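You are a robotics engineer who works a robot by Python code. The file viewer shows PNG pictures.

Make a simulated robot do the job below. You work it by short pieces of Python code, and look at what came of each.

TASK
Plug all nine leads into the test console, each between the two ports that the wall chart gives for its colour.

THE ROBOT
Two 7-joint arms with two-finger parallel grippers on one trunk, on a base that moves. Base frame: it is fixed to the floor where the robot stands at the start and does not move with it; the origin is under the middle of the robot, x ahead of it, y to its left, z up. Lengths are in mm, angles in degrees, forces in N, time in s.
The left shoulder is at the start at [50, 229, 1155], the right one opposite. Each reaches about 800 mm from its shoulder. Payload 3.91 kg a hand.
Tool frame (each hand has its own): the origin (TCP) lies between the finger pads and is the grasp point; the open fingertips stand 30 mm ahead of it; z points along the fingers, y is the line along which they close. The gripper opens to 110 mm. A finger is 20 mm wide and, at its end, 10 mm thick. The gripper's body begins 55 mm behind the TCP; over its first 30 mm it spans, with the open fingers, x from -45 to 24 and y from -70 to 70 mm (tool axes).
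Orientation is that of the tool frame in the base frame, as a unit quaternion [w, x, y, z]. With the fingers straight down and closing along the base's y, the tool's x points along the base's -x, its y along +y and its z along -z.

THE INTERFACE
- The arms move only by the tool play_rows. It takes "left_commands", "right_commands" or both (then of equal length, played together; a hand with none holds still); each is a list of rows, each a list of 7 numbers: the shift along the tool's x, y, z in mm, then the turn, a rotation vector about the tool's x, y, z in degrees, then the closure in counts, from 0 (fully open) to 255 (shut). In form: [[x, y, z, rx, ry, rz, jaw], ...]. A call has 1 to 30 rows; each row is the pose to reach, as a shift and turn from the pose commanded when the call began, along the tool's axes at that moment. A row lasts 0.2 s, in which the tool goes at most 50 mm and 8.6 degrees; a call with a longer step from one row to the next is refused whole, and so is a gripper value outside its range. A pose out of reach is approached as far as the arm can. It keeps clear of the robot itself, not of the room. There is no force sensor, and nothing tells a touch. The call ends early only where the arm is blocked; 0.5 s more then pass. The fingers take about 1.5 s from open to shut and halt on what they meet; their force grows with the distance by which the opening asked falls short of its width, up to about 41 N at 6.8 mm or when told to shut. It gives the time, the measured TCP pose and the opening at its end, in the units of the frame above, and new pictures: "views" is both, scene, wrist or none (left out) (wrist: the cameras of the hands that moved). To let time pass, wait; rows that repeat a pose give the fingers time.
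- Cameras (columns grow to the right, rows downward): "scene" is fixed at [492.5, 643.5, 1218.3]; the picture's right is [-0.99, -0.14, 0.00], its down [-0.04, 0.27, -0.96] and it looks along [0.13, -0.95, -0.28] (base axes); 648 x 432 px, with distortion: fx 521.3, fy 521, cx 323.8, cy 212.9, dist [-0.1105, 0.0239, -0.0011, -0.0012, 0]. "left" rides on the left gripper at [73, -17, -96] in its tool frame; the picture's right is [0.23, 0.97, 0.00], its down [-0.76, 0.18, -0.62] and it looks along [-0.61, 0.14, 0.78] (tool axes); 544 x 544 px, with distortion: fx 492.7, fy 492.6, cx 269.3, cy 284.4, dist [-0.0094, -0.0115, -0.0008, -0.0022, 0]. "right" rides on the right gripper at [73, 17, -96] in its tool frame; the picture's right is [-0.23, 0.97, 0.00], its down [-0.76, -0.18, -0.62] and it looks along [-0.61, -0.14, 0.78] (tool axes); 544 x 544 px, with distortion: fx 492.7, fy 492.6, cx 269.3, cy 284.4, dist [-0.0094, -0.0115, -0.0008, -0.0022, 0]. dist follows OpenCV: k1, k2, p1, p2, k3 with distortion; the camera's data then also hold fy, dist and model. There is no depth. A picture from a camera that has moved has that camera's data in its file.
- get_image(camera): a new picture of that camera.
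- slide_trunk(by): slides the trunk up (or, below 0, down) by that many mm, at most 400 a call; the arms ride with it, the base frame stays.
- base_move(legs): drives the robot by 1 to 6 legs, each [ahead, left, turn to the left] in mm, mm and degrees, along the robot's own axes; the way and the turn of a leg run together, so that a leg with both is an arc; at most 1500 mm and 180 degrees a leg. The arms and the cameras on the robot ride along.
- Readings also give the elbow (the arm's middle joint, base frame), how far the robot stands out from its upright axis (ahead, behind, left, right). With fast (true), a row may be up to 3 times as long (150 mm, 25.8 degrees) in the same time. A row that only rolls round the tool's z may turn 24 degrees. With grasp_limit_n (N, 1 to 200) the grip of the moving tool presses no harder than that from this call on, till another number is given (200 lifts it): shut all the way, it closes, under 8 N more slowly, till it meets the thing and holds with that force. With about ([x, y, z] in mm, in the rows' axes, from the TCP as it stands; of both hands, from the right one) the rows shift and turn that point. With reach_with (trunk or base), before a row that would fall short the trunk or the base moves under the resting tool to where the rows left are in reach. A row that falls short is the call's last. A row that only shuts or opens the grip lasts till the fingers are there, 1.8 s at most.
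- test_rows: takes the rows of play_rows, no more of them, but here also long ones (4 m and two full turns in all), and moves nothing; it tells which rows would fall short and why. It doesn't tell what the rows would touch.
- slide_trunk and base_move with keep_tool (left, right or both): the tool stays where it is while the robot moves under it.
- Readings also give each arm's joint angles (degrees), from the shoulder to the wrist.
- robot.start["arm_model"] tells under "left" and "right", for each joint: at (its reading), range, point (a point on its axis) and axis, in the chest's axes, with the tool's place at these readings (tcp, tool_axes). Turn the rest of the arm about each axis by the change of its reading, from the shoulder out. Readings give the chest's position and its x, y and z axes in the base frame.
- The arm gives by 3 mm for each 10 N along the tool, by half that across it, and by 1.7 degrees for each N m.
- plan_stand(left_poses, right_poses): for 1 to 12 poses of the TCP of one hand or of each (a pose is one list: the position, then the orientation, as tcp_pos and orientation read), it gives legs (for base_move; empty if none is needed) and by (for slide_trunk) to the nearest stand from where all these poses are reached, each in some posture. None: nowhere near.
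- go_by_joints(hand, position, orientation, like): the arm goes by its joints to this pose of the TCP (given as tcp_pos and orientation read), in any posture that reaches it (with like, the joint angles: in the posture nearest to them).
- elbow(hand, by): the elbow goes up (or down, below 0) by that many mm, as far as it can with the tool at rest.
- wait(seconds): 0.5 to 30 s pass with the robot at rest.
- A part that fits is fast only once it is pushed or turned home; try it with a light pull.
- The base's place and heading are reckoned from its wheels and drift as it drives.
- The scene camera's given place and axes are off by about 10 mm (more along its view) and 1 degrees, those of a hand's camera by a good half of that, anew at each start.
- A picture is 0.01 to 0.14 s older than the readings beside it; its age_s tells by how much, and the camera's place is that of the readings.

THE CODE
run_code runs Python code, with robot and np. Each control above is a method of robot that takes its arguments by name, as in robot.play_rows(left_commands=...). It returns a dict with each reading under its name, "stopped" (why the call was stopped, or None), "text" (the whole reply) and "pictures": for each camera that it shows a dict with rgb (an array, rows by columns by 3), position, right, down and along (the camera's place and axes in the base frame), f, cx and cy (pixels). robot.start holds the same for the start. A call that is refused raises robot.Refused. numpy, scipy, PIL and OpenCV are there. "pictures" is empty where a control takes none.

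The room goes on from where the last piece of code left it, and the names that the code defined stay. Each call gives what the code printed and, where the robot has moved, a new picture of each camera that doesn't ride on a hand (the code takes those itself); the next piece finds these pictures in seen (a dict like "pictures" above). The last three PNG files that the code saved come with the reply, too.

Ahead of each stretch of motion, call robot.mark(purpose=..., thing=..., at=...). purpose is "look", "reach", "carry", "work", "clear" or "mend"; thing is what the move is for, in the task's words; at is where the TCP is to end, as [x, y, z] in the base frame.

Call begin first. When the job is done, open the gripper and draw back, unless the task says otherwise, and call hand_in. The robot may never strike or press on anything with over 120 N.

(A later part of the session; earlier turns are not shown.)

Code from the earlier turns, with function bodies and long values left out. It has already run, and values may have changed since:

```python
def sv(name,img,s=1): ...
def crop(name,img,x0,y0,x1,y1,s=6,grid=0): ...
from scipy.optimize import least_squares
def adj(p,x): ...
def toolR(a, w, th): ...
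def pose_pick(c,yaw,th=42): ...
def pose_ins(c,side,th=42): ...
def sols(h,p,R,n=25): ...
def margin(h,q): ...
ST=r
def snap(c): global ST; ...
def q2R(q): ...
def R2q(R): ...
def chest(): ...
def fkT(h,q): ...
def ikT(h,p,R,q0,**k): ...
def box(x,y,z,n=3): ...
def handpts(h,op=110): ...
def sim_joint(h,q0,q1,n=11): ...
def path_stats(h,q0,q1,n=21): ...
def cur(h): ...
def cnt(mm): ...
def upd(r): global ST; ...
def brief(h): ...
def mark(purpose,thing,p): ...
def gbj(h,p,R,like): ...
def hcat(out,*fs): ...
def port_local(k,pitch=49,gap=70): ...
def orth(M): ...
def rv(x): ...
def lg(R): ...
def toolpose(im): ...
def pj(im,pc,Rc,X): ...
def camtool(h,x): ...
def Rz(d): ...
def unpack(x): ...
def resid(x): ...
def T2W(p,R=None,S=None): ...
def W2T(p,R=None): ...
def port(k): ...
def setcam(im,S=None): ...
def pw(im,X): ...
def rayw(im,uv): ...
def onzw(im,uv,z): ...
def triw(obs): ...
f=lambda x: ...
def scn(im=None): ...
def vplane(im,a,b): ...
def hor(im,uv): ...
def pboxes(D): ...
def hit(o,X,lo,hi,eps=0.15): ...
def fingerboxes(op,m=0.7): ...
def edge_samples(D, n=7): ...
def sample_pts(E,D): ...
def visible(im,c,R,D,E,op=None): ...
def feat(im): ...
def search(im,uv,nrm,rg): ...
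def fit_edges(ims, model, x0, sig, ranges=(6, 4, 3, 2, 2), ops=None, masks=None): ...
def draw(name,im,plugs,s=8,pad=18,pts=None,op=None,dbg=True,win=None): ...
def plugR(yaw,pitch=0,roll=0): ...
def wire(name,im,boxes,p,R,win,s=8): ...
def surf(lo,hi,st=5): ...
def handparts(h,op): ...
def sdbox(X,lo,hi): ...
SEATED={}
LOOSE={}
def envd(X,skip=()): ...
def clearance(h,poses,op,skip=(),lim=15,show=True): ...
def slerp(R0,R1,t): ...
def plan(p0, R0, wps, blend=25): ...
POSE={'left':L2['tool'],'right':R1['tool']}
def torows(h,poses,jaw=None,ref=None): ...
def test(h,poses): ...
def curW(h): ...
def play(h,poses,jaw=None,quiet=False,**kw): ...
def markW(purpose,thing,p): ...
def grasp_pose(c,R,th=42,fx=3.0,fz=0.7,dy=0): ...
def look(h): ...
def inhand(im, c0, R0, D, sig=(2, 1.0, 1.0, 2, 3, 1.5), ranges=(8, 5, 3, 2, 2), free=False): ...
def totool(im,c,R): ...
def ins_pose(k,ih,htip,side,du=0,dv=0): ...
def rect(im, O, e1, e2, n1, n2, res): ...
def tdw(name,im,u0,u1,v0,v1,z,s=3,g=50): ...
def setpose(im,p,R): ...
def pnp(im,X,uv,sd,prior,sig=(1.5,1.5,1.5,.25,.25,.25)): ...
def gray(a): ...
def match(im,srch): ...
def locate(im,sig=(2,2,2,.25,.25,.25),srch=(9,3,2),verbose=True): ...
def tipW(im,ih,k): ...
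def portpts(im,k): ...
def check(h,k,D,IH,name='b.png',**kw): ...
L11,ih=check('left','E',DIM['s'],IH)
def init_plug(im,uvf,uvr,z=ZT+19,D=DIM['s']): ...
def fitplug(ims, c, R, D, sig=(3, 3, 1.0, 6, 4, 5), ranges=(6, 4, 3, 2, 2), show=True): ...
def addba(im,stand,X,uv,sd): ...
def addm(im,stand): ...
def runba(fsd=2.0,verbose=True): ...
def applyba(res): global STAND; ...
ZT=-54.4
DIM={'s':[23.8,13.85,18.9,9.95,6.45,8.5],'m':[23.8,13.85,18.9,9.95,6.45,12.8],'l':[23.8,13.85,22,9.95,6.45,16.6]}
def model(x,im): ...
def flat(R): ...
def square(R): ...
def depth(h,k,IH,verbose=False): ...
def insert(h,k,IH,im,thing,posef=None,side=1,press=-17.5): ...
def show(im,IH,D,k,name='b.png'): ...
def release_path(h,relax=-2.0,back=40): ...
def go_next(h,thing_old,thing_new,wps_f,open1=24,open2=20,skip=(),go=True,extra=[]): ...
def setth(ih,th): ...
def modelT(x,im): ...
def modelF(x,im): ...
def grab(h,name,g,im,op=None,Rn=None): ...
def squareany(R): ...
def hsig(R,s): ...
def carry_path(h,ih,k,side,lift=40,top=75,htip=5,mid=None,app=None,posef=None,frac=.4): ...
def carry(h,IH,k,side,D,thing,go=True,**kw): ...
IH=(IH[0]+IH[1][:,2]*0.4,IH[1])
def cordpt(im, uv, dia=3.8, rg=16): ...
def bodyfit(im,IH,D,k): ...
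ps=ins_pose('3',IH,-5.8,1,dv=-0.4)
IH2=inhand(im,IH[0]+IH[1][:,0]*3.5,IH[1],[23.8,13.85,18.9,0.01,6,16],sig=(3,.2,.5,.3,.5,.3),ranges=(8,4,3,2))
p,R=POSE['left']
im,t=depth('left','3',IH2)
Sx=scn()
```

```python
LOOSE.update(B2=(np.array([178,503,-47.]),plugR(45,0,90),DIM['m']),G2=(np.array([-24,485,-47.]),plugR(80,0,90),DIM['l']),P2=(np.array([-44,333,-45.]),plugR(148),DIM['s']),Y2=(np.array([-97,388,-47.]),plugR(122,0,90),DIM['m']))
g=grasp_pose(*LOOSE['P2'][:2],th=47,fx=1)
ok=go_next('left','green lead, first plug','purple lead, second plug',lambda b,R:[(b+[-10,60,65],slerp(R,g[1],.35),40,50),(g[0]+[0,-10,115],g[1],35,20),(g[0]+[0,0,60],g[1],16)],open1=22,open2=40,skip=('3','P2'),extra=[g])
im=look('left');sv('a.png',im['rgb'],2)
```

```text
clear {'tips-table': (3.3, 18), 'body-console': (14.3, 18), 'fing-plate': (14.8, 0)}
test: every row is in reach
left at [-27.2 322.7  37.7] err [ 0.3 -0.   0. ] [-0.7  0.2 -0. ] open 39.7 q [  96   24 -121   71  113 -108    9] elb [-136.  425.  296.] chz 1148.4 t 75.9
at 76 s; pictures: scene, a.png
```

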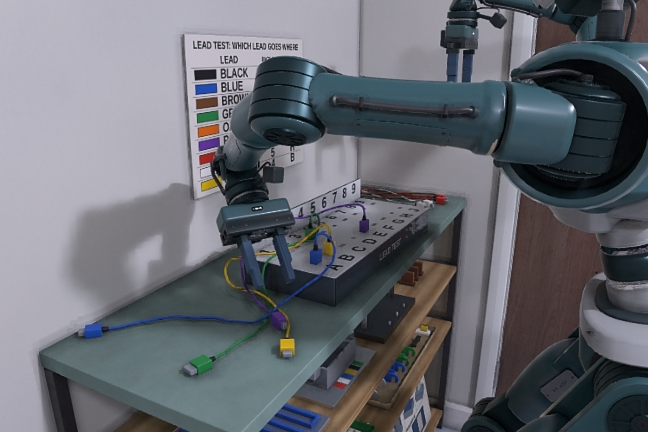

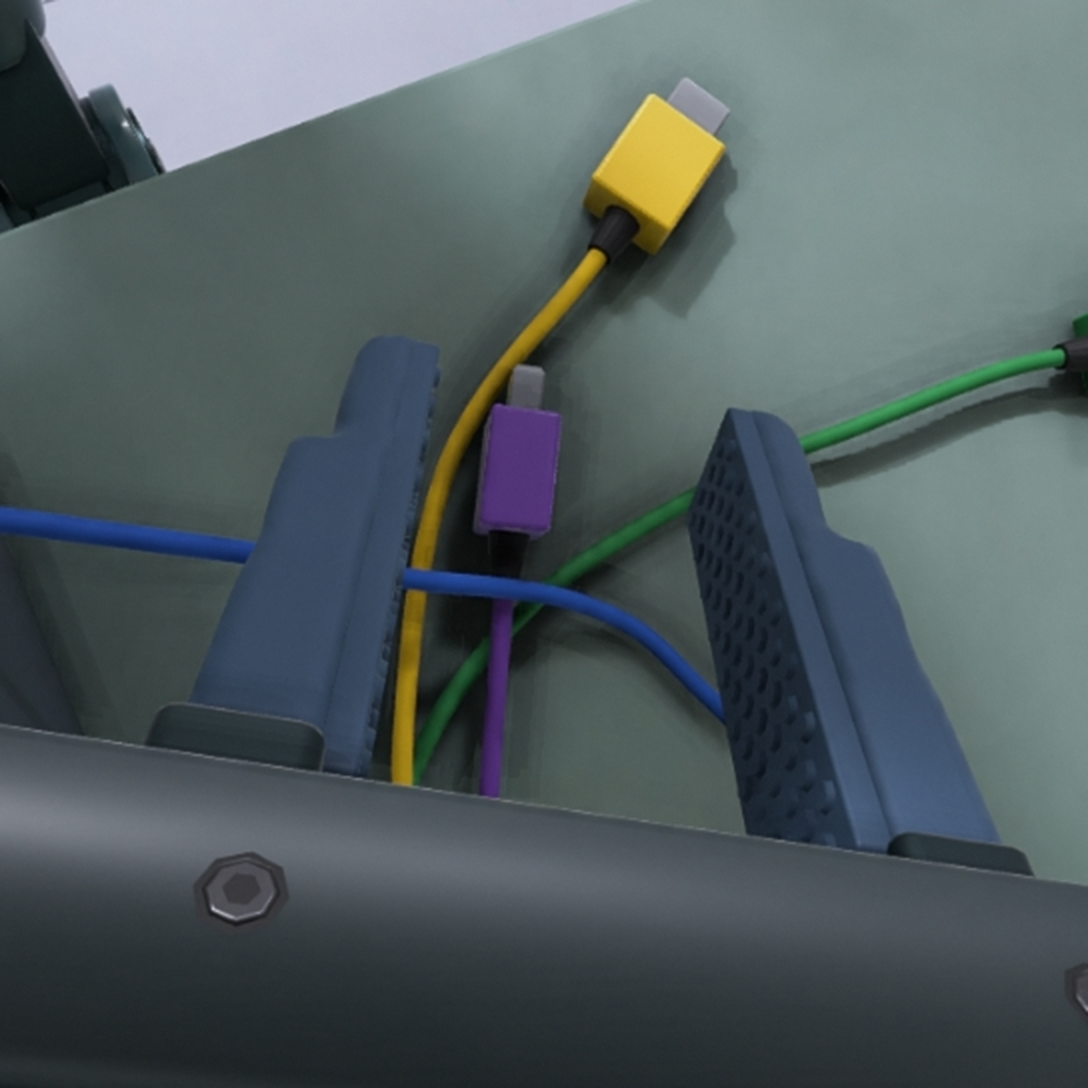

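```python
L21=im;Sx=scn()
c,y=init_plug(L21,(263,204),(257,263));LOOSE['P2']=fitplug([L21],c,plugR(y),DIM['s'],sig=(3,3,1.5,4,4,3))
c,y=init_plug(L21,(344,61),(313,100),z=ZT+14);LOOSE['Y2']=fitplug([L21],c,plugR(y,0,90),[23.8,13.85,19.8,10,6.4,12.8],sig=(3,3,.7,4,2,.5))
draw('a.png',L21,[LOOSE['P2'],LOOSE['Y2']],pad=20)
c,R,D=LOOSE['P2']
for uv in[(283,150),(255,178),(232,213),(218,247),(209,290),(203,340),(10,260),(100,272),(225,292),(265,295),(310,310),(345,340),(310,271),(235,332),(248,340)]:
    X,w=cordpt(L21,uv,4.3);print(uv,w,X,'in plug frame',R.T@(X-c),'scene px',pw(Sx,X)[0].round())
```

```text
init len 23.5
plug [-49.36 333.21 -44.73] yaw 151.6 nose-down 0.1 y-axis tilt 0.5 sd [0.2  0.22 1.08 0.38 1.04 0.49] rms 0.23
init len 22.5
plug [-99.77 386.74 -48.15] yaw 125.0 nose-down 0.0 y-axis tilt 89.6 sd [0.22 0.26 0.56 1.82 1.79 0.41] rms 0.41
(283, 150) 9.75 [-82.78 359.76 -55.02] in plug frame [ 42.04  -7.58 -10.15] scene px [288. 340.]
(255, 178) 8.75 [-80.7  349.35 -81.73] in plug frame [ 35.31   0.36 -36.94] scene px [291. 352.]
(232, 213) 11.5 [-58.97 325.01 -27.07] in plug frame [ 4.53 11.94 17.57] scene px [287. 309.]
(218, 247) 10.75 [-50.91 316.43 -41.44] in plug frame [-6.61 15.53  3.14] scene px [286. 314.]
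(209, 290) 8.5 [-39.03 308.55 -95.51] in plug frame [-20.71  16.34 -50.96] scene px [283. 340.]
(203, 340) 11.75 [-19.52 297.25 -27.69] in plug frame [-43.37  17.61  16.81] scene px [276. 297.]
(10, 260) 13.5 [-67.04 250.71 -10.58] in plug frame [-23.7   81.3   33.39] scene px [316. 283.]
(100, 272) 12.0 [-55.87 272.54 -27.24] in plug frame [-23.12  56.63  16.95] scene px [303. 296.]
(225, 292) 13.25 [-32.47 310.19  -4.97] in plug frame [-25.86  12.59  39.61] scene px [277. 289.]
(265, 295) 11.0 [-26.09 325.85 -35.75] in plug frame [-23.98  -4.49   8.98] scene px [269. 310.]
(310, 310) 9.5 [-12.1  346.19 -63.59] in plug frame [-26.58 -29.29 -18.64] scene px [255. 329.]
(345, 340) 9.25 [  7.42 357.3  -68.21] in plug frame [-38.47 -48.38 -23.11] scene px [241. 332.]
(310, 271) 10.0 [-29.06 349.75 -51.6 ] in plug frame [ -9.98 -24.26  -6.66] scene px [262. 326.]
(235, 332) 11.0 [-16.71 310.22 -38.2 ] in plug frame [-39.65   4.78   6.42] scene px [270. 306.]
(248, 340) 11.0 [-12.41 313.13 -37.81] in plug frame [-42.06   0.18   6.85] scene px [267. 306.]
at 76 s; pictures: a.png
```

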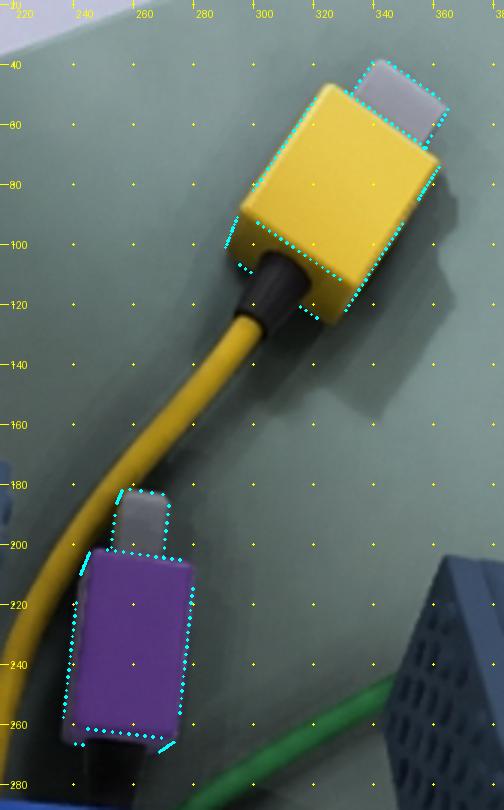

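```python
LOOSE['P2']=(LOOSE['P2'][0],flat(LOOSE['P2'][1]),DIM['s'])
g=grasp_pose(*LOOSE['P2'][:2],th=44,fx=1.0,fz=2.3)
POSE['left']=L21['tool']
path=plan(*POSE['left'],[(g[0]+[0,0,22],g[1],12,6),(*g,8)]);clearance('left',path,18,skip=('P2',))
play('left',path,cnt(18))
im=look('left');x=fitplug([im],*LOOSE['P2'],sig=(3,3,1,4,4,3));print(totool(im,*x[:2])[0],g[1].T@(LOOSE['P2'][0]-g[0]));draw('a.png',im,[x],pad=60)
```

```text
clear {'tips-table': (4.8, 5), 'wrist-plate': (10.8, 5)}
left at [-30.4 323.8 -21. ] err [0.9 0.4 0.6] [ 0.4  0.  -0. ] open 17.8 q [  88   21 -122   63  112 -106    9] elb [-127.  405.  252.] chz 1148.4 t 77.5
plug [-49.13 333.58 -45.13] yaw 151.8 nose-down -0.4 y-axis tilt -0.5 sd [0.19 0.27 0.66 0.47 0.88 0.72] rms 0.30
[-2.13 -0.15 31.56] [-2.35  0.   30.88]
at 78 s; pictures: scene, a.png
```

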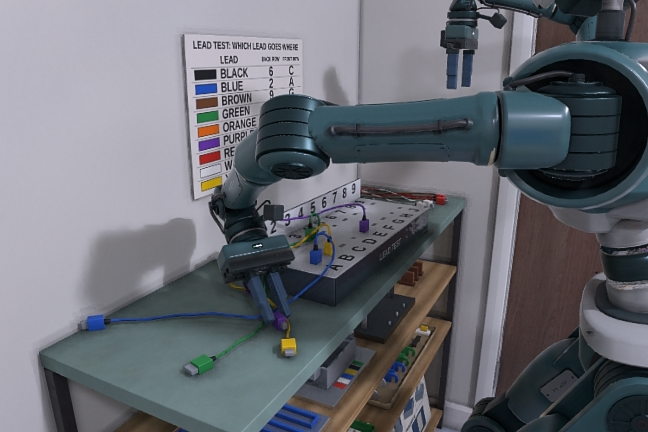

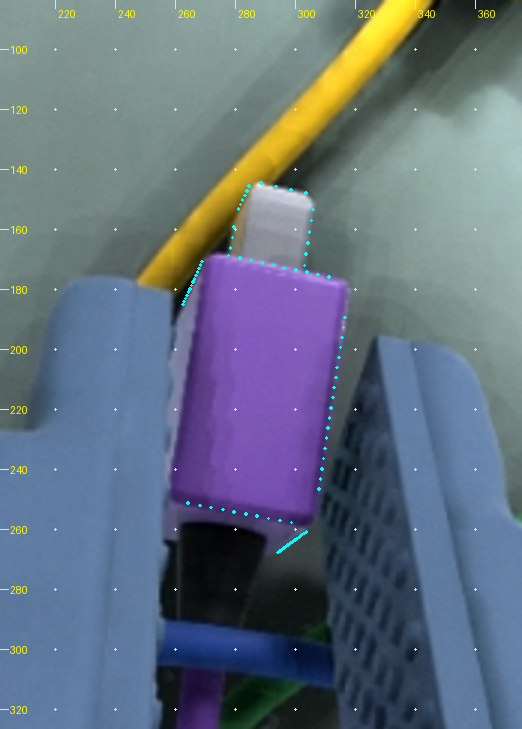

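```python
def close_fit(h,c,R,D,g):
    play(h,[POSE[h]],255)
    im2=look(h); cn=g[1].T@(c-g[0]);cn[1]=0.05;Rn=squareany(g[1].T@R); print('nominal',cn)
    ih=inhand(im2,cn,Rn,D,sig=hsig(Rn,(3,.3,1.2,.5,2.5,.7)))
    pt,Rt=im2['tool'];draw('b.png',im2,[(pt+Rt@ih[0],Rt@ih[1],D)],pad=40); return im2,ih
im,IH=close_fit('left',*LOOSE['P2'],g);IH=(IH[0]+IH[1][:,2]*0.4,IH[1]);LOOSE.pop('P2')
p,R=POSE['left']
path=plan(p,R,[(p+[0,0,40],R,16,20),(p+[-12,-15,135],R,28)]);clearance('left',path,13);r=test('left',path)
markW('carry','purple lead, second plug, to port 8',ins_pose('8',IH,5,1)[0])
play('left',path)
im=look('left');sv('a.png',im['rgb']);crop('c.png',scn()['rgb'],60,140,400,400,3)
```

```text
left at [-30.2 324.  -21.4] err [1.  0.6 0.2] [ 0.3 -0.   0.1] open 12.8 q [  88   21 -122   62  112 -106    9] elb [-127.  405.  252.] chz 1148.4 t 78.3
nominal [-2.35  0.05 30.88]
inhand corr [ 1.04  0.15 -0.03  0.01 -0.25  0.06] sd [0.3  0.15 0.7  0.47 0.77 0.46] rms 0.34 | centre [-1.65 -0.1  31.65] tip [13.7  -0.12 47.4 ] theta 44.3
clear {}
test: every row is in reach
left at [-42.4 307.5 115.3] err [ 0.9 -0.9  1.9] [ 0.3 -0.   0.1] open 12.9 q [ 106   24 -122   75  123 -115   16] elb [-142.  422.  342.] chz 1146.9 t 80.0
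at 80 s; pictures: scene, b.png, a.png, c.png
```

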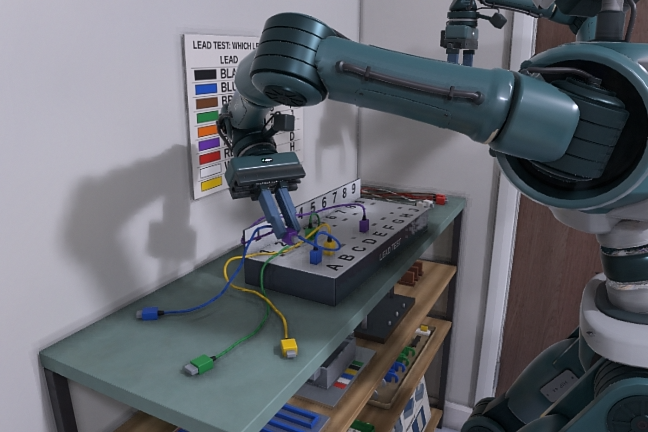

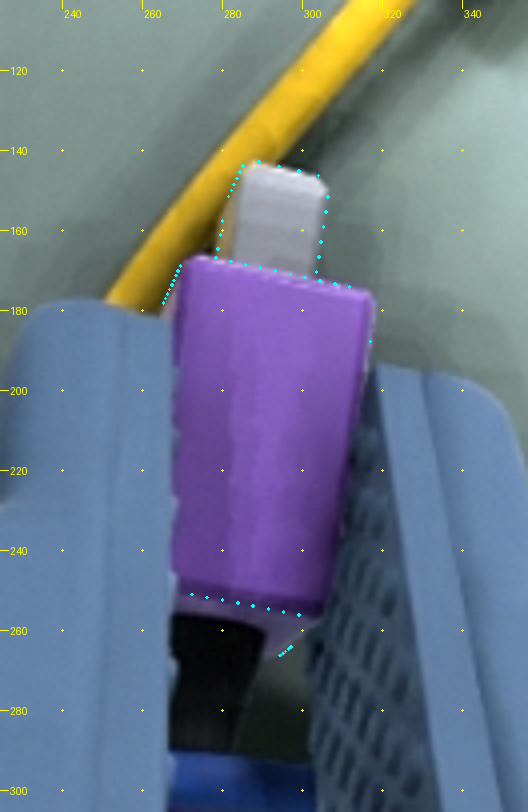

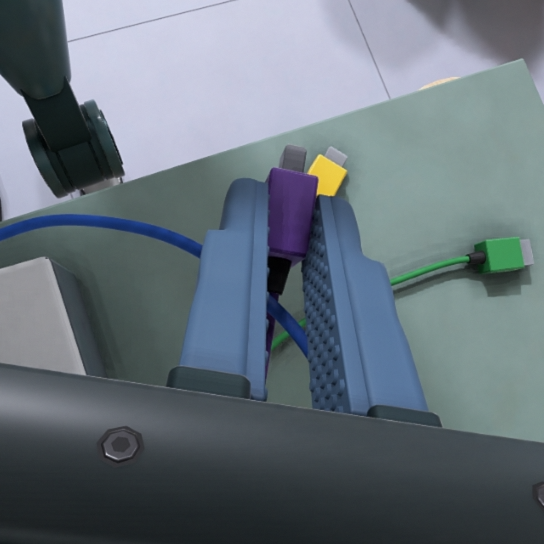

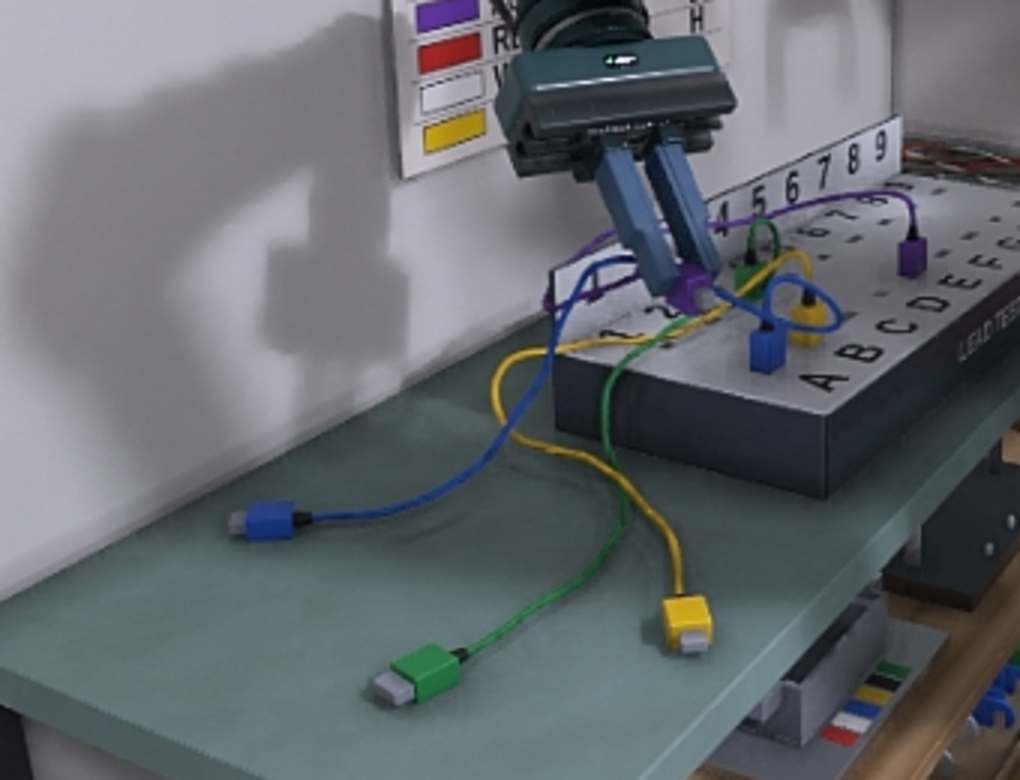

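```python
def holdpose(ih,c,Rp): Rt=Rp@ih[1].T; return np.array(c,float)-Rt@ih[0],Rt
p,R=POSE['left']
for w1,w2 in [(((-35,215,170),plugR(-170,8)),((-60,70,150),plugR(-120,-15))),(((-35,215,170),plugR(-170,20)),((-60,70,150),plugR(-110,-10))),(((-50,220,150),plugR(-160,15)),((-70,70,130),plugR(-100,-10)))]:
    path=plan(p,R,[(*holdpose(IH,*w1),30,50),(*holdpose(IH,*w2),30)]);print(len(path));clearance('left',path,13,lim=30);r=test('left',path)
    q=np.array(ST['left_joint angles'])
    for pp in path: q,e=ikT('left',*W2T(*pp),q)
    print(q,e)
```

```text
12
clear {}
test: every row is in reach
[  98.58   32.52 -104.8    87.6   159.9   -64.96   92.71] 0.00738180621195503
14
clear {}
test: every row is in reach
[ 107.89   35.2  -113.57   97.15  160.61  -51.51   99.15] 0.0058334334873968476
14
clear {}
test: every row is in reach
[ 111.13   38.63 -119.76  107.63  160.15  -36.07  103.64] 0.005910147117698749
at 80 s; pictures: scene
```

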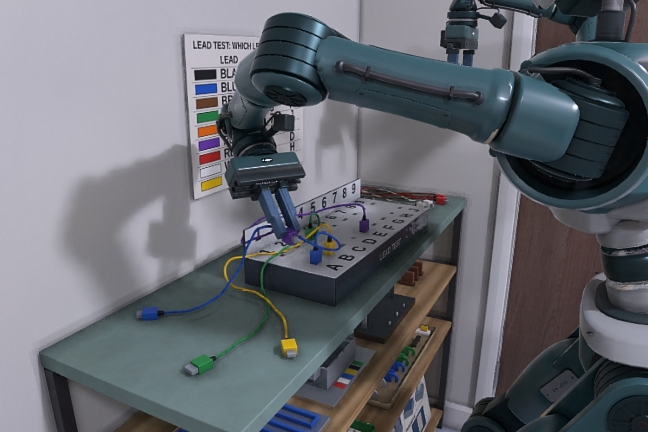

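```python
w1,w2=((-35,215,170),plugR(-170,8)),((-60,70,150),plugR(-120,-15))
path=plan(p,R,[(*holdpose(IH,*w1),30,50),(*holdpose(IH,*w2),30)])
play('left',path)
im=look('left');sv('a.png',im['rgb']);crop('c.png',scn()['rgb'],100,90,440,390,3)
```

```text
left at [-46.1  91.7 165.5] err [ 0.6 -1.5 -1. ] [ 0.5 -0.2  0.1] open 12.9 q [ 89  34 -92  88 148 -68 101] elb [-157.  466.  271.] chz 1151.9 t 82.8
at 83 s; pictures: scene, a.png, c.png
```

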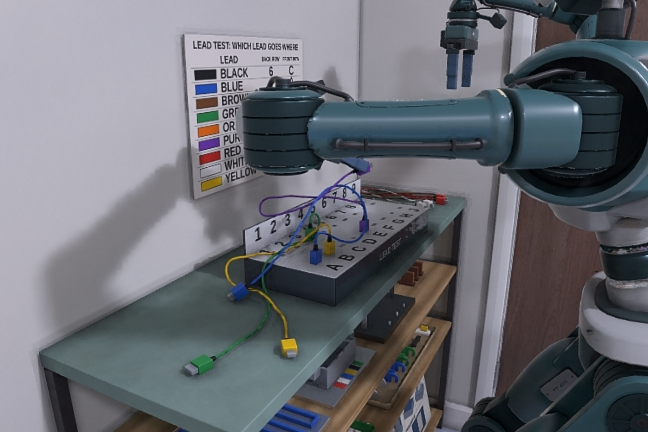

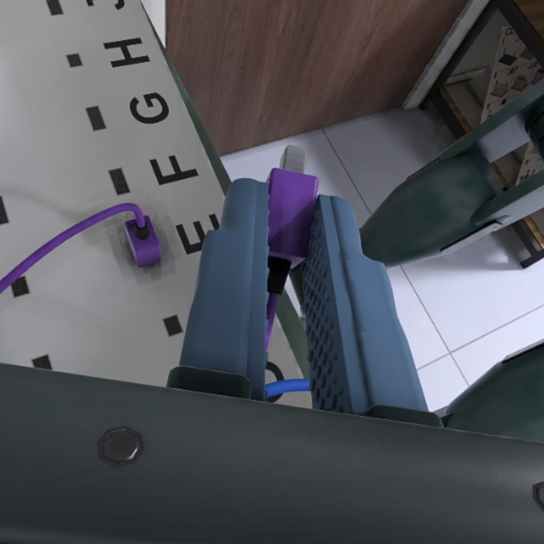

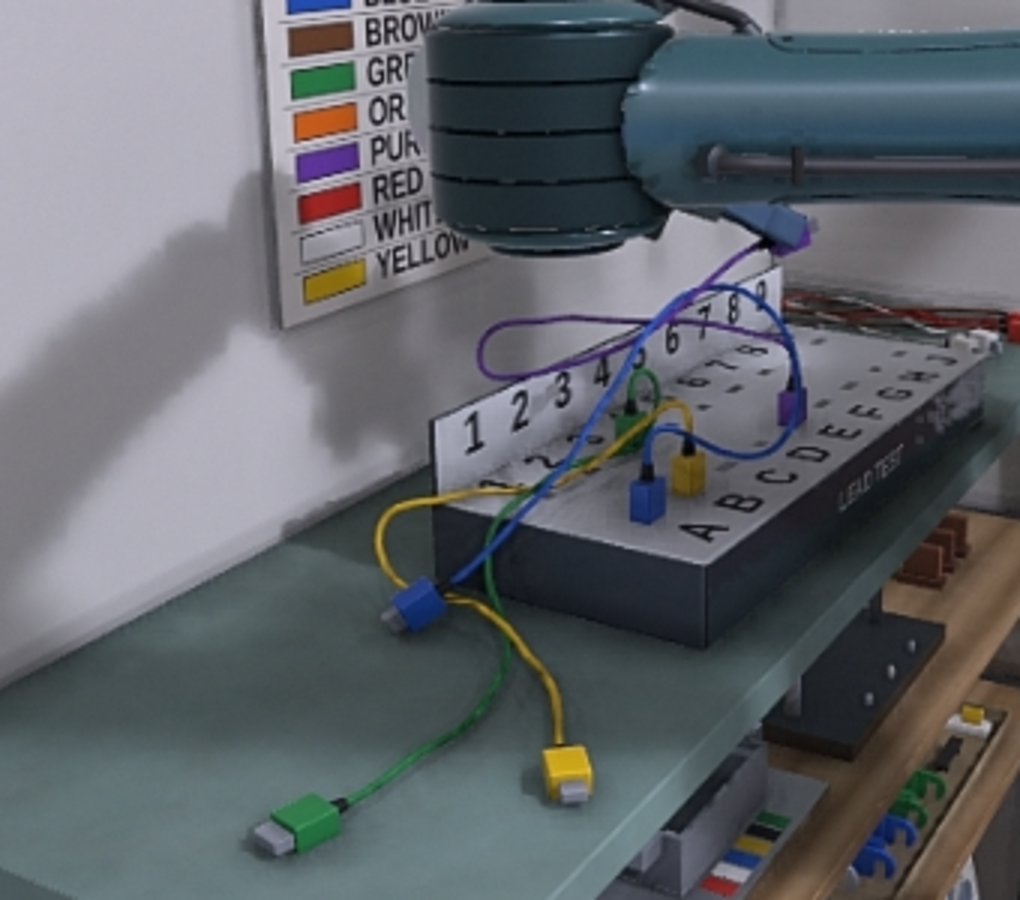

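```python
p,R=POSE['left']
path=plan(p,R,[(*holdpose(IH,(-50,60,215),plugR(-115,-45)),22,30),(*holdpose(IH,(-35,20,262),plugR(-110,-55)),22)]);clearance('left',path,13,lim=40);r=test('left',path)
if 'every row' in r['text']:
    play('left',path)
    crop('c.png',scn()['rgb'],100,60,440,390,3)
```

```text
clear {}
test: every row is in reach
left at [-24.2  48.6 256.5] err [ 0.2 -0.7 -1. ] [ 0.3 -0.  -0.2] open 12.9 q [ 58  23 -50  85 148 -63 107] elb [-170.  416.  130.] chz 1149.3 t 84.4
at 84 s; pictures: scene, c.png
```

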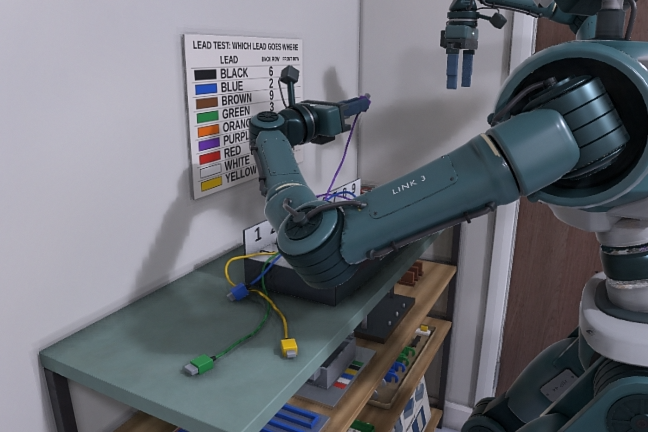

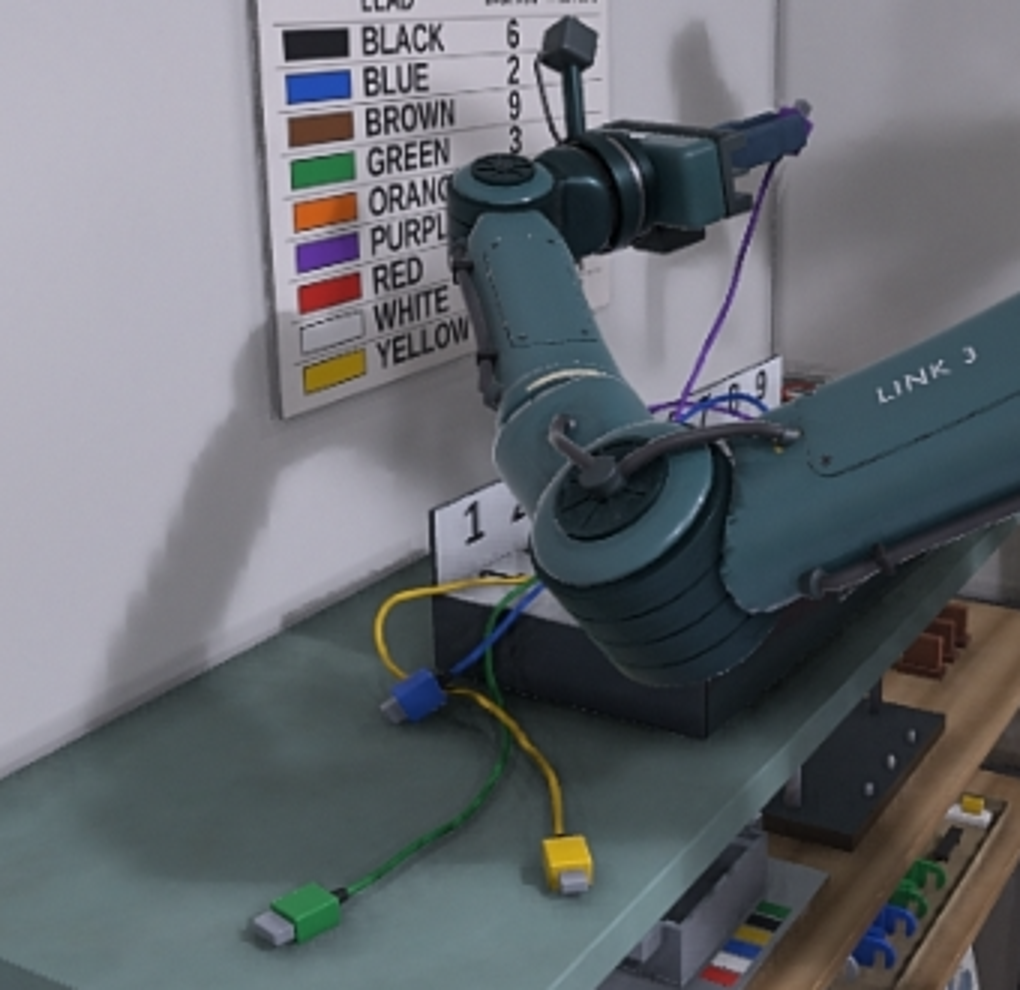

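```python
p,R=POSE['left'];hov=ins_pose('8',IH,5,1)
path=plan(p,R,[(*holdpose(IH,(0,-65,195),plugR(-170,20)),30,70),(hov[0]+[0,0,55],hov[1],30,25),(hov[0]+[0,0,12],hov[1],16,5),(*hov,8)])
print(len(path));clearance('left',path+[ins_pose('8',IH,-10,1)],13,lim=25);r=test('left',path+[ins_pose('8',IH,-17,1)])
def hover_check(h,IH,k,D):
    im=look(h);locate(im);ih=inhand(im,*IH,D,sig=hsig(IH[1],(2,.3,1,.5,2,.7)),ranges=(4,3,2,2))
    print('tip',tipW(im,IH,k),'refit',tipW(im,ih,k)); show(im,ih,D,k); sv('a.png',im['rgb']); return im,ih
if 'every row' in r['text']:
    play('left',path); im,ih=hover_check('left',IH,'8',DIM['s'])
```

```text
29
clear {'tips-console': (5.0, 29), 'body-plate': (5.5, 29), 'fing-console': (22.2, 29)}
test: left hand would fall short: row 9, 10, 11, 12, 13, 14, 15 (row 9: joint 2, 6 at its end (1 is at the shoulder); short by 4.0 mm and 3.0 degrees; another posture of the arm reaches the last pose; with reach_with the robot looks for a place from which the rows are in reach)
at 84 s; pictures: scene
```

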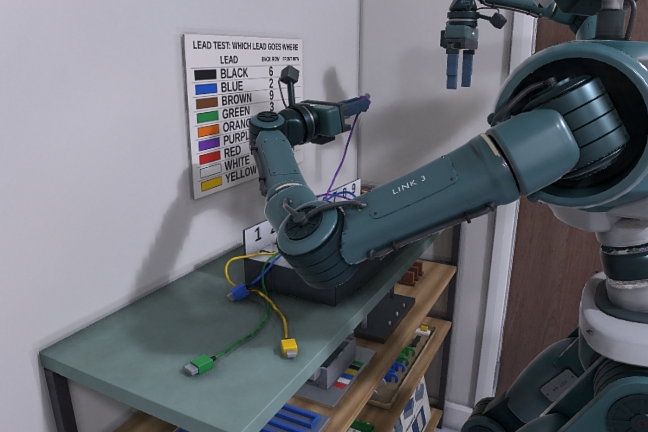

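```python
def Rzx(z,x):
    z=np.array(z,float);z/=np.linalg.norm(z);x=np.array(x,float);x-=z*(x@z);x/=np.linalg.norm(x);return np.array([x,np.cross(z,x),z]).T
path=plan(p,R,[(np.array([10,-50,205.]),Rzx((0,-.87,-.5),(-1,0,0)),30,70),(hov[0]+[0,0,55],hov[1],30,25),(hov[0]+[0,0,12],hov[1],16,5),(*hov,8)])
print(len(path));clearance('left',path+[ins_pose('8',IH,-10,1)],13,lim=25);r=test('left',path+[ins_pose('8',IH,-17,1)])
if 'every row' in r['text']:
    play('left',path); im,ih=hover_check('left',IH,'8',DIM['s'])
```

```text
26
clear {'tips-console': (5.0, 26), 'body-plate': (5.5, 26), 'fing-console': (22.2, 26)}
test: every row is in reach
left at [  37.  -124.3   45.5] err [ 1.9  0.2 -3. ] [ 0.3 -0.   0.4] open 13.0 q [ 68  -8 -71  55  85 -58 -38] elb [-137.  252.  169.] chz 1149.2 t 90.5
locate [-0.05 -0.53 -0.11 -0.01 -0.16 -0.06] sd [0.13 0.28 0.19 0.13 0.12 0.11] pH:0.2 pJ:0.2 p7:0.2 g8:0.6 p8:0.6
inhand corr [ 0.02  0.1  -1.05  0.04 -0.44 -0.04] sd [0.28 0.18 0.67 0.49 0.82 0.51] rms 0.37 | centre [-2.11 -0.2  32.11] tip [13.36 -0.2  47.75] theta 44.7
tip [ 2.23 -0.26  2.61] refit [ 2.15 -1.15  2.59]
at 91 s; pictures: scene, b.png, a.png
```

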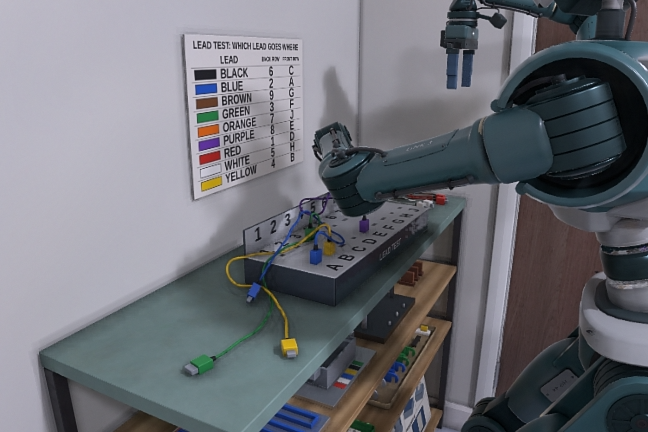

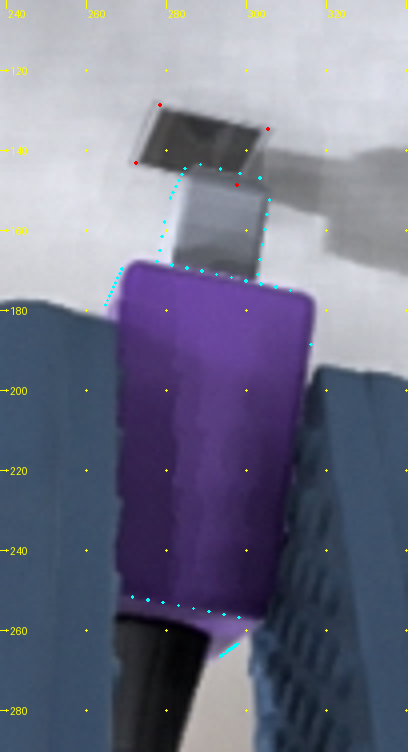

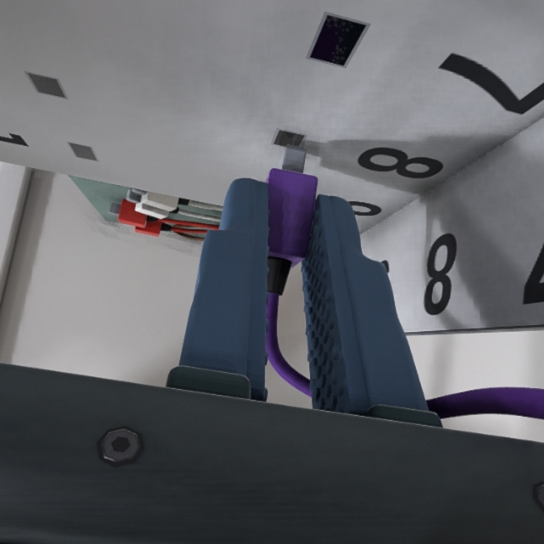

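```python
def insert(h,k,IH,im,thing,posef=None,side=1,press=-17.5):
    posef=posef or (lambda z:ins_pose(k,IH,z,side))
    POSE[h]=im['tool']; markW('work',thing+', into port '+k,posef(-10)[0])
    t=tipW(im,IH,k); first=[(*posef(min(t[2],2.0)),4,0)]
    ps=plan(*POSE[h],first)
    if np.linalg.norm(t[:2])>1.5: ps=ps+[ps[-1]]
    play(h,ps+plan(*ps[-1],[(*posef(-5),3.5)]),quiet=True)
    im,t=depth(h,k,IH)
    if t[2]>-1.9: print('NOT ENTERED'); return False,im
    play(h,plan(*POSE[h],[(*posef(press),3.5)]),quiet=True)
    im,t=depth(h,k,IH)
    if t[2]>-9.75: print('NOT HOME'); return False,im
    play(h,plan(*POSE[h],[(*posef(t[2]+2.0),5)]),quiet=True)
    im2,t2=depth(h,k,IH)
    ok=t2[2]<t[2]+0.5; print('HOLDS' if ok else 'CAME LOOSE'); return ok,im2
IH=(IH[0]-IH[1][:,2]*0.2,IH[1])
ok,im=insert('left','8',IH,im,'purple lead, second plug')
Sx=scn();crop('a.png',Sx['rgb'],170,180,390,385,5,10)
```

```text
tip [ 0.14  0.3  -2.89] cmd [ 0.  0. -5.] nfeat 4 open 13.0
  tip [  0.13   0.47 -10.29] cmd [  0.    0.  -17.5] nfeat 4 open 12.5
  tip [  0.07   0.49 -10.37] cmd [ 0.    0.   -8.29] nfeat 4 open 12.5
HOLDS
at 93 s; pictures: scene, a.png
```

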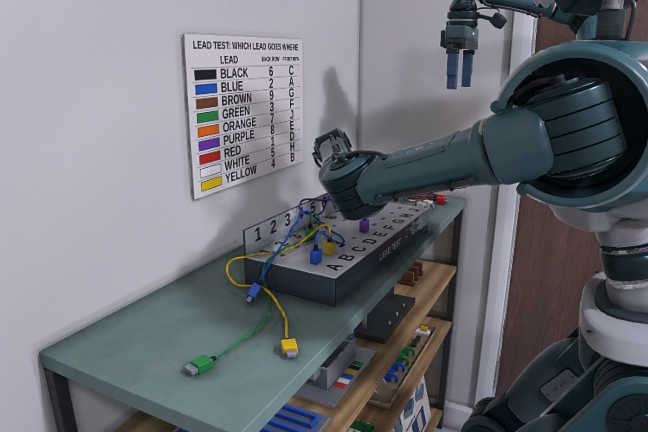

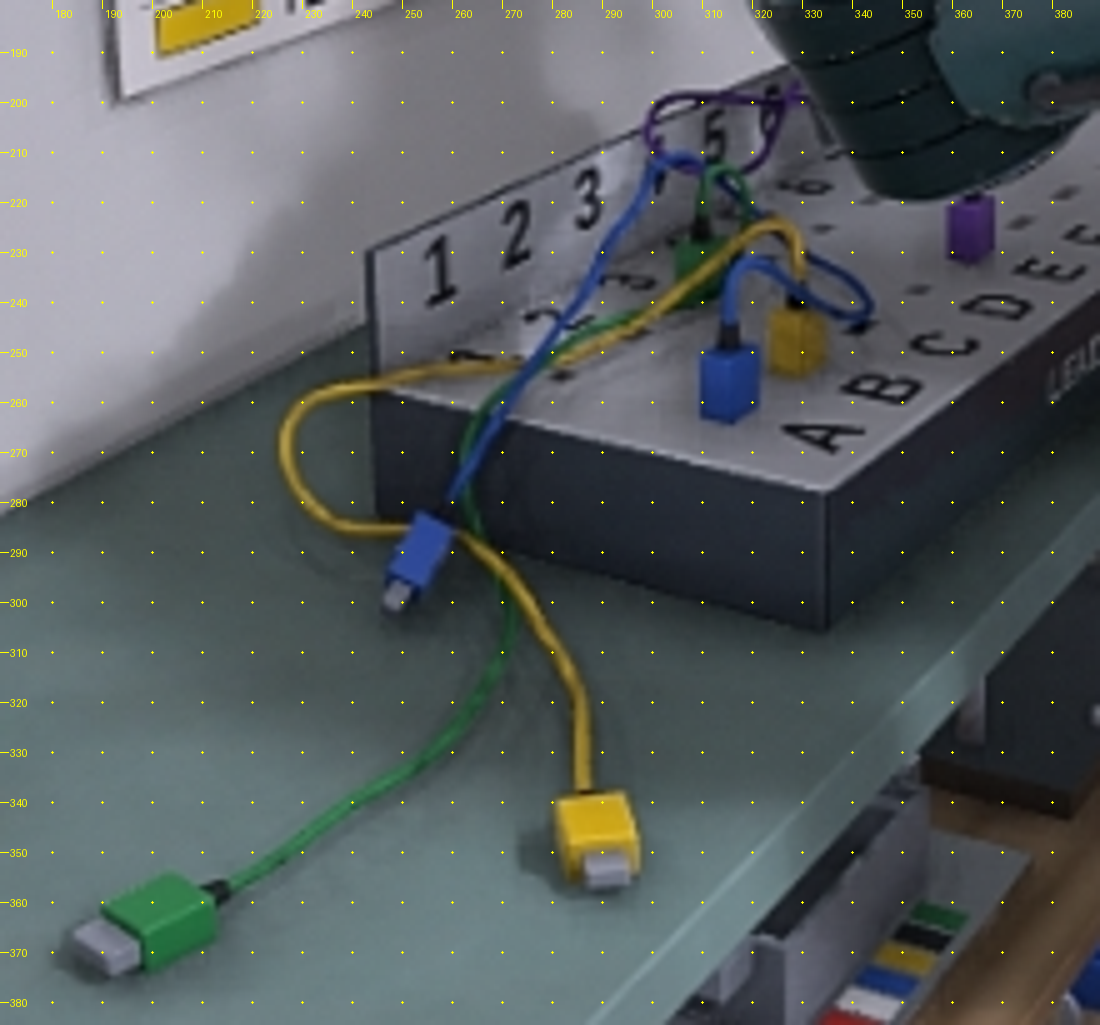

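```python
SEATED['8']='purple'
Sx=scn();print(onzw(Sx,(248.5,302),ZT+3))
Rv=Rzx((0,0,-1),(0,1,0))
ok=go_next('left','purple lead, second plug','blue lead, second plug',lambda b,R:[(b+[-15,60,90],slerp(R,Rv,.2),40,50),(np.array([40,250,150.]),Rv,40,30),(np.array([45,290,85.]),Rv,25)],open1=22,open2=45,skip=('8',))
im=look('left');locate(im);sv('a.png',im['rgb'],2)
```

```text
[ 38.04 294.95 -51.4 ]
clear {'fing-plate': (12.3, 0)}
test: every row is in reach
left at [ 45.3 291.2  84.5] err [ 0.3  1.2 -0.5] [ 0.3 -0.  -0.2] open 44.7 q [ 83  40 -80  87  84 -95 -44] elb [-174.  495.  251.] chz 1149.1 t 98.1
locate [-1.01 -0.36  0.08 -0.01  0.02 -0.03] sd [0.72 1.41 1.51 0.24 0.25 0.24] g1:0.1
at 98 s; pictures: scene, a.png
```

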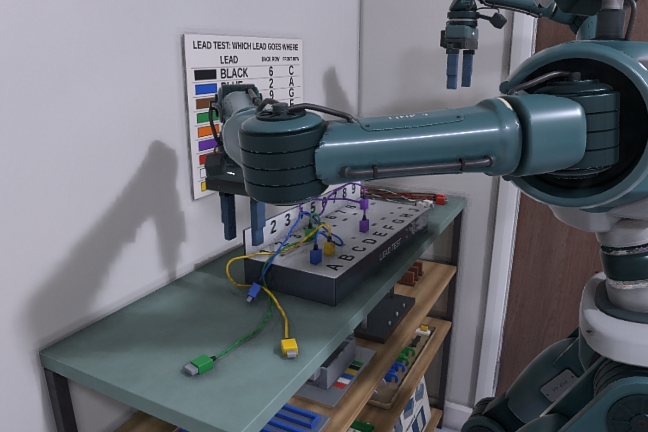

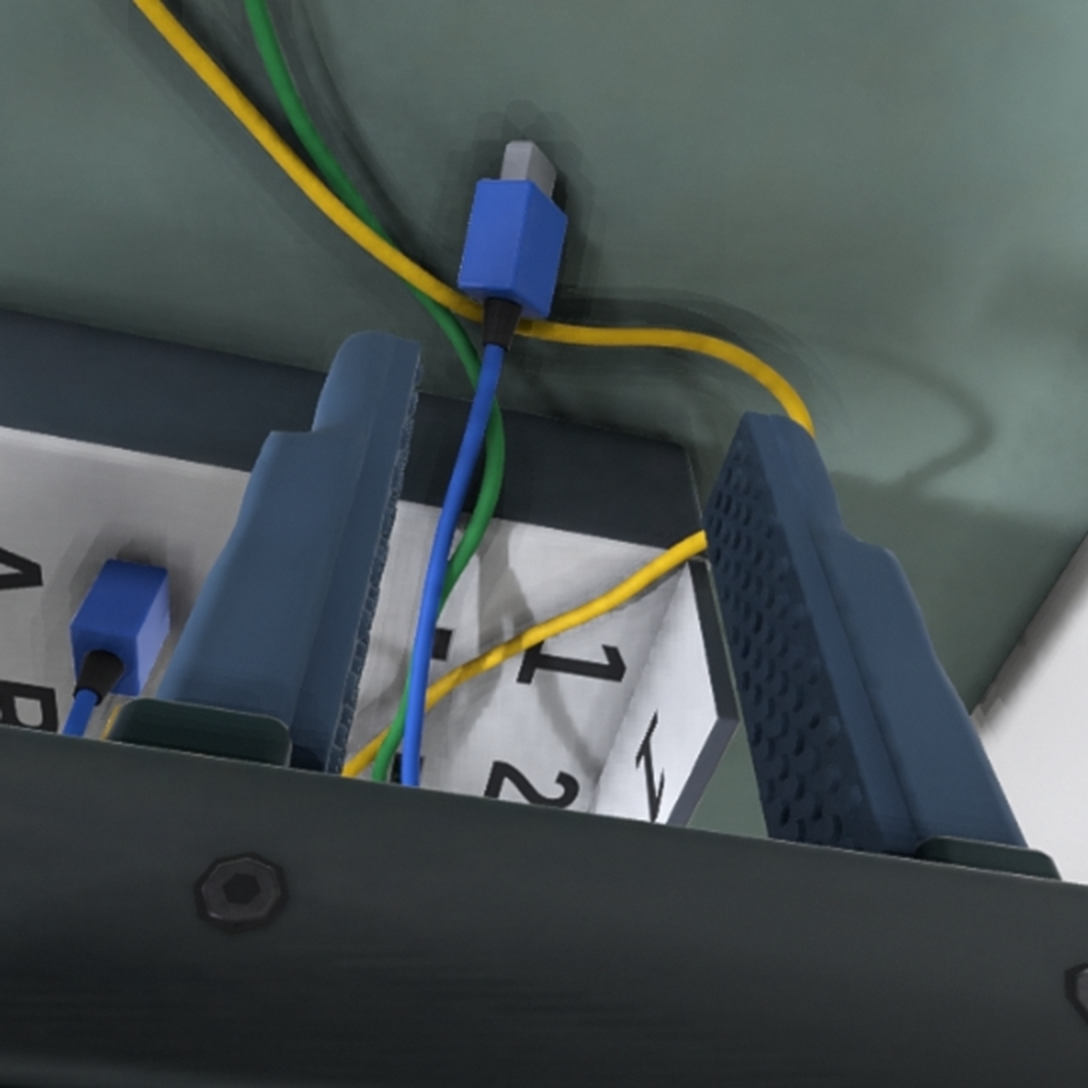

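```python
L22=im;setcam(L22);Sx=scn()
def pnp_plug(im,pts,D,c0,R0,zsd=None):
    X=np.array([p[0] for p in pts],float)*np.array(D[:3])/2;uv=np.array([p[1] for p in pts],float)
    f=lambda x: np.r_[(pw(im,c0+x[:3]+X@(R0@rv(x[3:])).T)-uv).ravel(),x[:3]/(zsd or 30),x[3:]/60]
    r=least_squares(f,np.zeros(6));print('pnp res',np.abs(r.fun[:-6]).max().round(1));return c0+r.x[:3],R0@rv(r.x[3:])
def desc(c,R): return 'c %s axis %s yaw %.1f nose-down %.1f y-tilt %.1f'%(c.round(1),R[:,0].round(2),np.degrees(np.arctan2(R[1,0],R[0,0])),-np.degrees(np.arcsin(R[2,0])),np.degrees(np.arctan2(R[2,1],R[2,2])))
DT={k:[23.8,13.85,19.8]+v[3:] for k,v in DIM.items()}
c,R=pnp_plug(L22,[((1,1,1),(238.5,90)),((1,-1,1),(265,90.5)),((-1,1,1),(229.5,145.5)),((-1,-1,1),(255,149)),((1,-1,-1),(284,108.5)),((-1,-1,-1),(274.5,159))],DT['m'],np.array([40,280,-35.]),plugR(90,40,-35));print(desc(c,R))
def fit6(ims,c,R,D,sig=(3,3,3,8,8,8),ranges=(4,3,2,1.5,1.5),ssd=1.2):
    def m(x,im): return c+x[:3]+(x[6:9] if im is not None and im['cam']=='scene' else 0),R@rv(x[3:6]),D
    x,s,e=fit_edges(ims,m,np.zeros(9),np.r_[sig,ssd,ssd,ssd],ranges=ranges);c2,R2,_=m(x,None);print(desc(c2,R2),'sd',s[:6],'scene off',x[6:],'rms %.2f'%e);return c2,R2,D
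P_=fit6([L22],c,R,DT['m']);P_=fit6([L22,Sx],*P_,ssd=2)
draw('c1.png',L22,[P_],s=6);draw('c2.png',Sx,[P_],s=14,pad=10);hcat('a.png','c1.png','c2.png')
```

```text
pnp res 1.5
c [ 37.3 282.3 -38.6] axis [-0.    0.83 -0.55] yaw 90.0 nose-down 33.4 y-tilt -32.4
c [ 36.9 283.  -37. ] axis [ 0.02  0.79 -0.61] yaw 88.4 nose-down 37.8 y-tilt -33.6 sd [0.09 0.34 1.01 0.64 0.59 0.45] scene off [0. 0. 0.] rms 0.36
c [ 36.8 283.2 -36.5] axis [ 0.02  0.79 -0.62] yaw 88.4 nose-down 38.0 y-tilt -33.5 sd [0.09 0.31 0.89 0.61 0.56 0.44] scene off [-0.11 -0.38  0.53] rms 0.27
at 98 s; pictures: a.png
```

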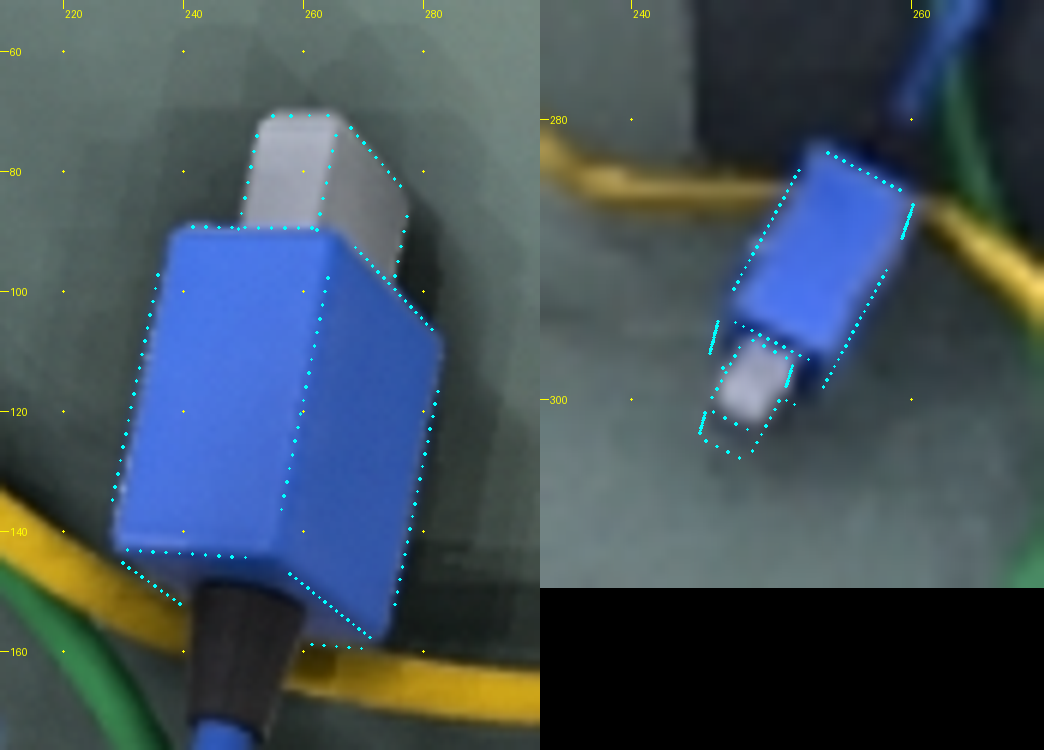

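```python
LOOSE['B2']=(P_[0],P_[1],DIM['m'])
g=grasp_pose(P_[0],P_[1],th=43,fx=0.5,fz=1.0);print(g[0],g[1][:,2])
POSE['left']=L22['tool']
path=plan(*POSE['left'],[(g[0]-g[1][:,2]*45,g[1],22,15),(g[0]-g[1][:,2]*22,g[1],12)]);clearance('left',path+[g],26,skip=('B2',),lim=20);r=test('left',path+[g])
if 'every row' in r['text']:
    markW('reach','blue lead, second plug',g[0]);play('left',path,cnt(26))
    L23=look('left');P2_=fit6([L23],*P_);P3_=fit6([L23,L22],*P_);draw('a.png',L23,[P2_],pad=50)
```

```text
[ 24.8  277.63  -9.2 ] [ 0.38  0.22 -0.9 ]
clear {'tips-table': (7.6, 6), 'body-console': (15.7, 6), 'body-sA': (17.5, 6), 'fing-console': (17.8, 4)}
test: every row is in reach
left at [ 18.1 272.4  12.3] err [ 1.7 -0.5  1.7] [ 0.1  0.2 -0.2] open 25.1 q [ 75  41 -89 108  51 -89   0] elb [-186.  503.  211.] chz 1149.1 t 99.7
c [ 37.7 283.2 -36.8] axis [ 0.03  0.79 -0.61] yaw 88.2 nose-down 37.3 y-tilt -32.4 sd [0.53 0.12 0.7  0.38 0.79 0.3 ] scene off [0. 0. 0.] rms 0.25
c [ 36.8 283.4 -35.7] axis [ 0.02  0.8  -0.6 ] yaw 88.3 nose-down 37.2 y-tilt -32.8 sd [0.08 0.06 0.12 0.28 0.44 0.22] scene off [0. 0. 0.] rms 0.35
at 100 s; pictures: scene, a.png
```

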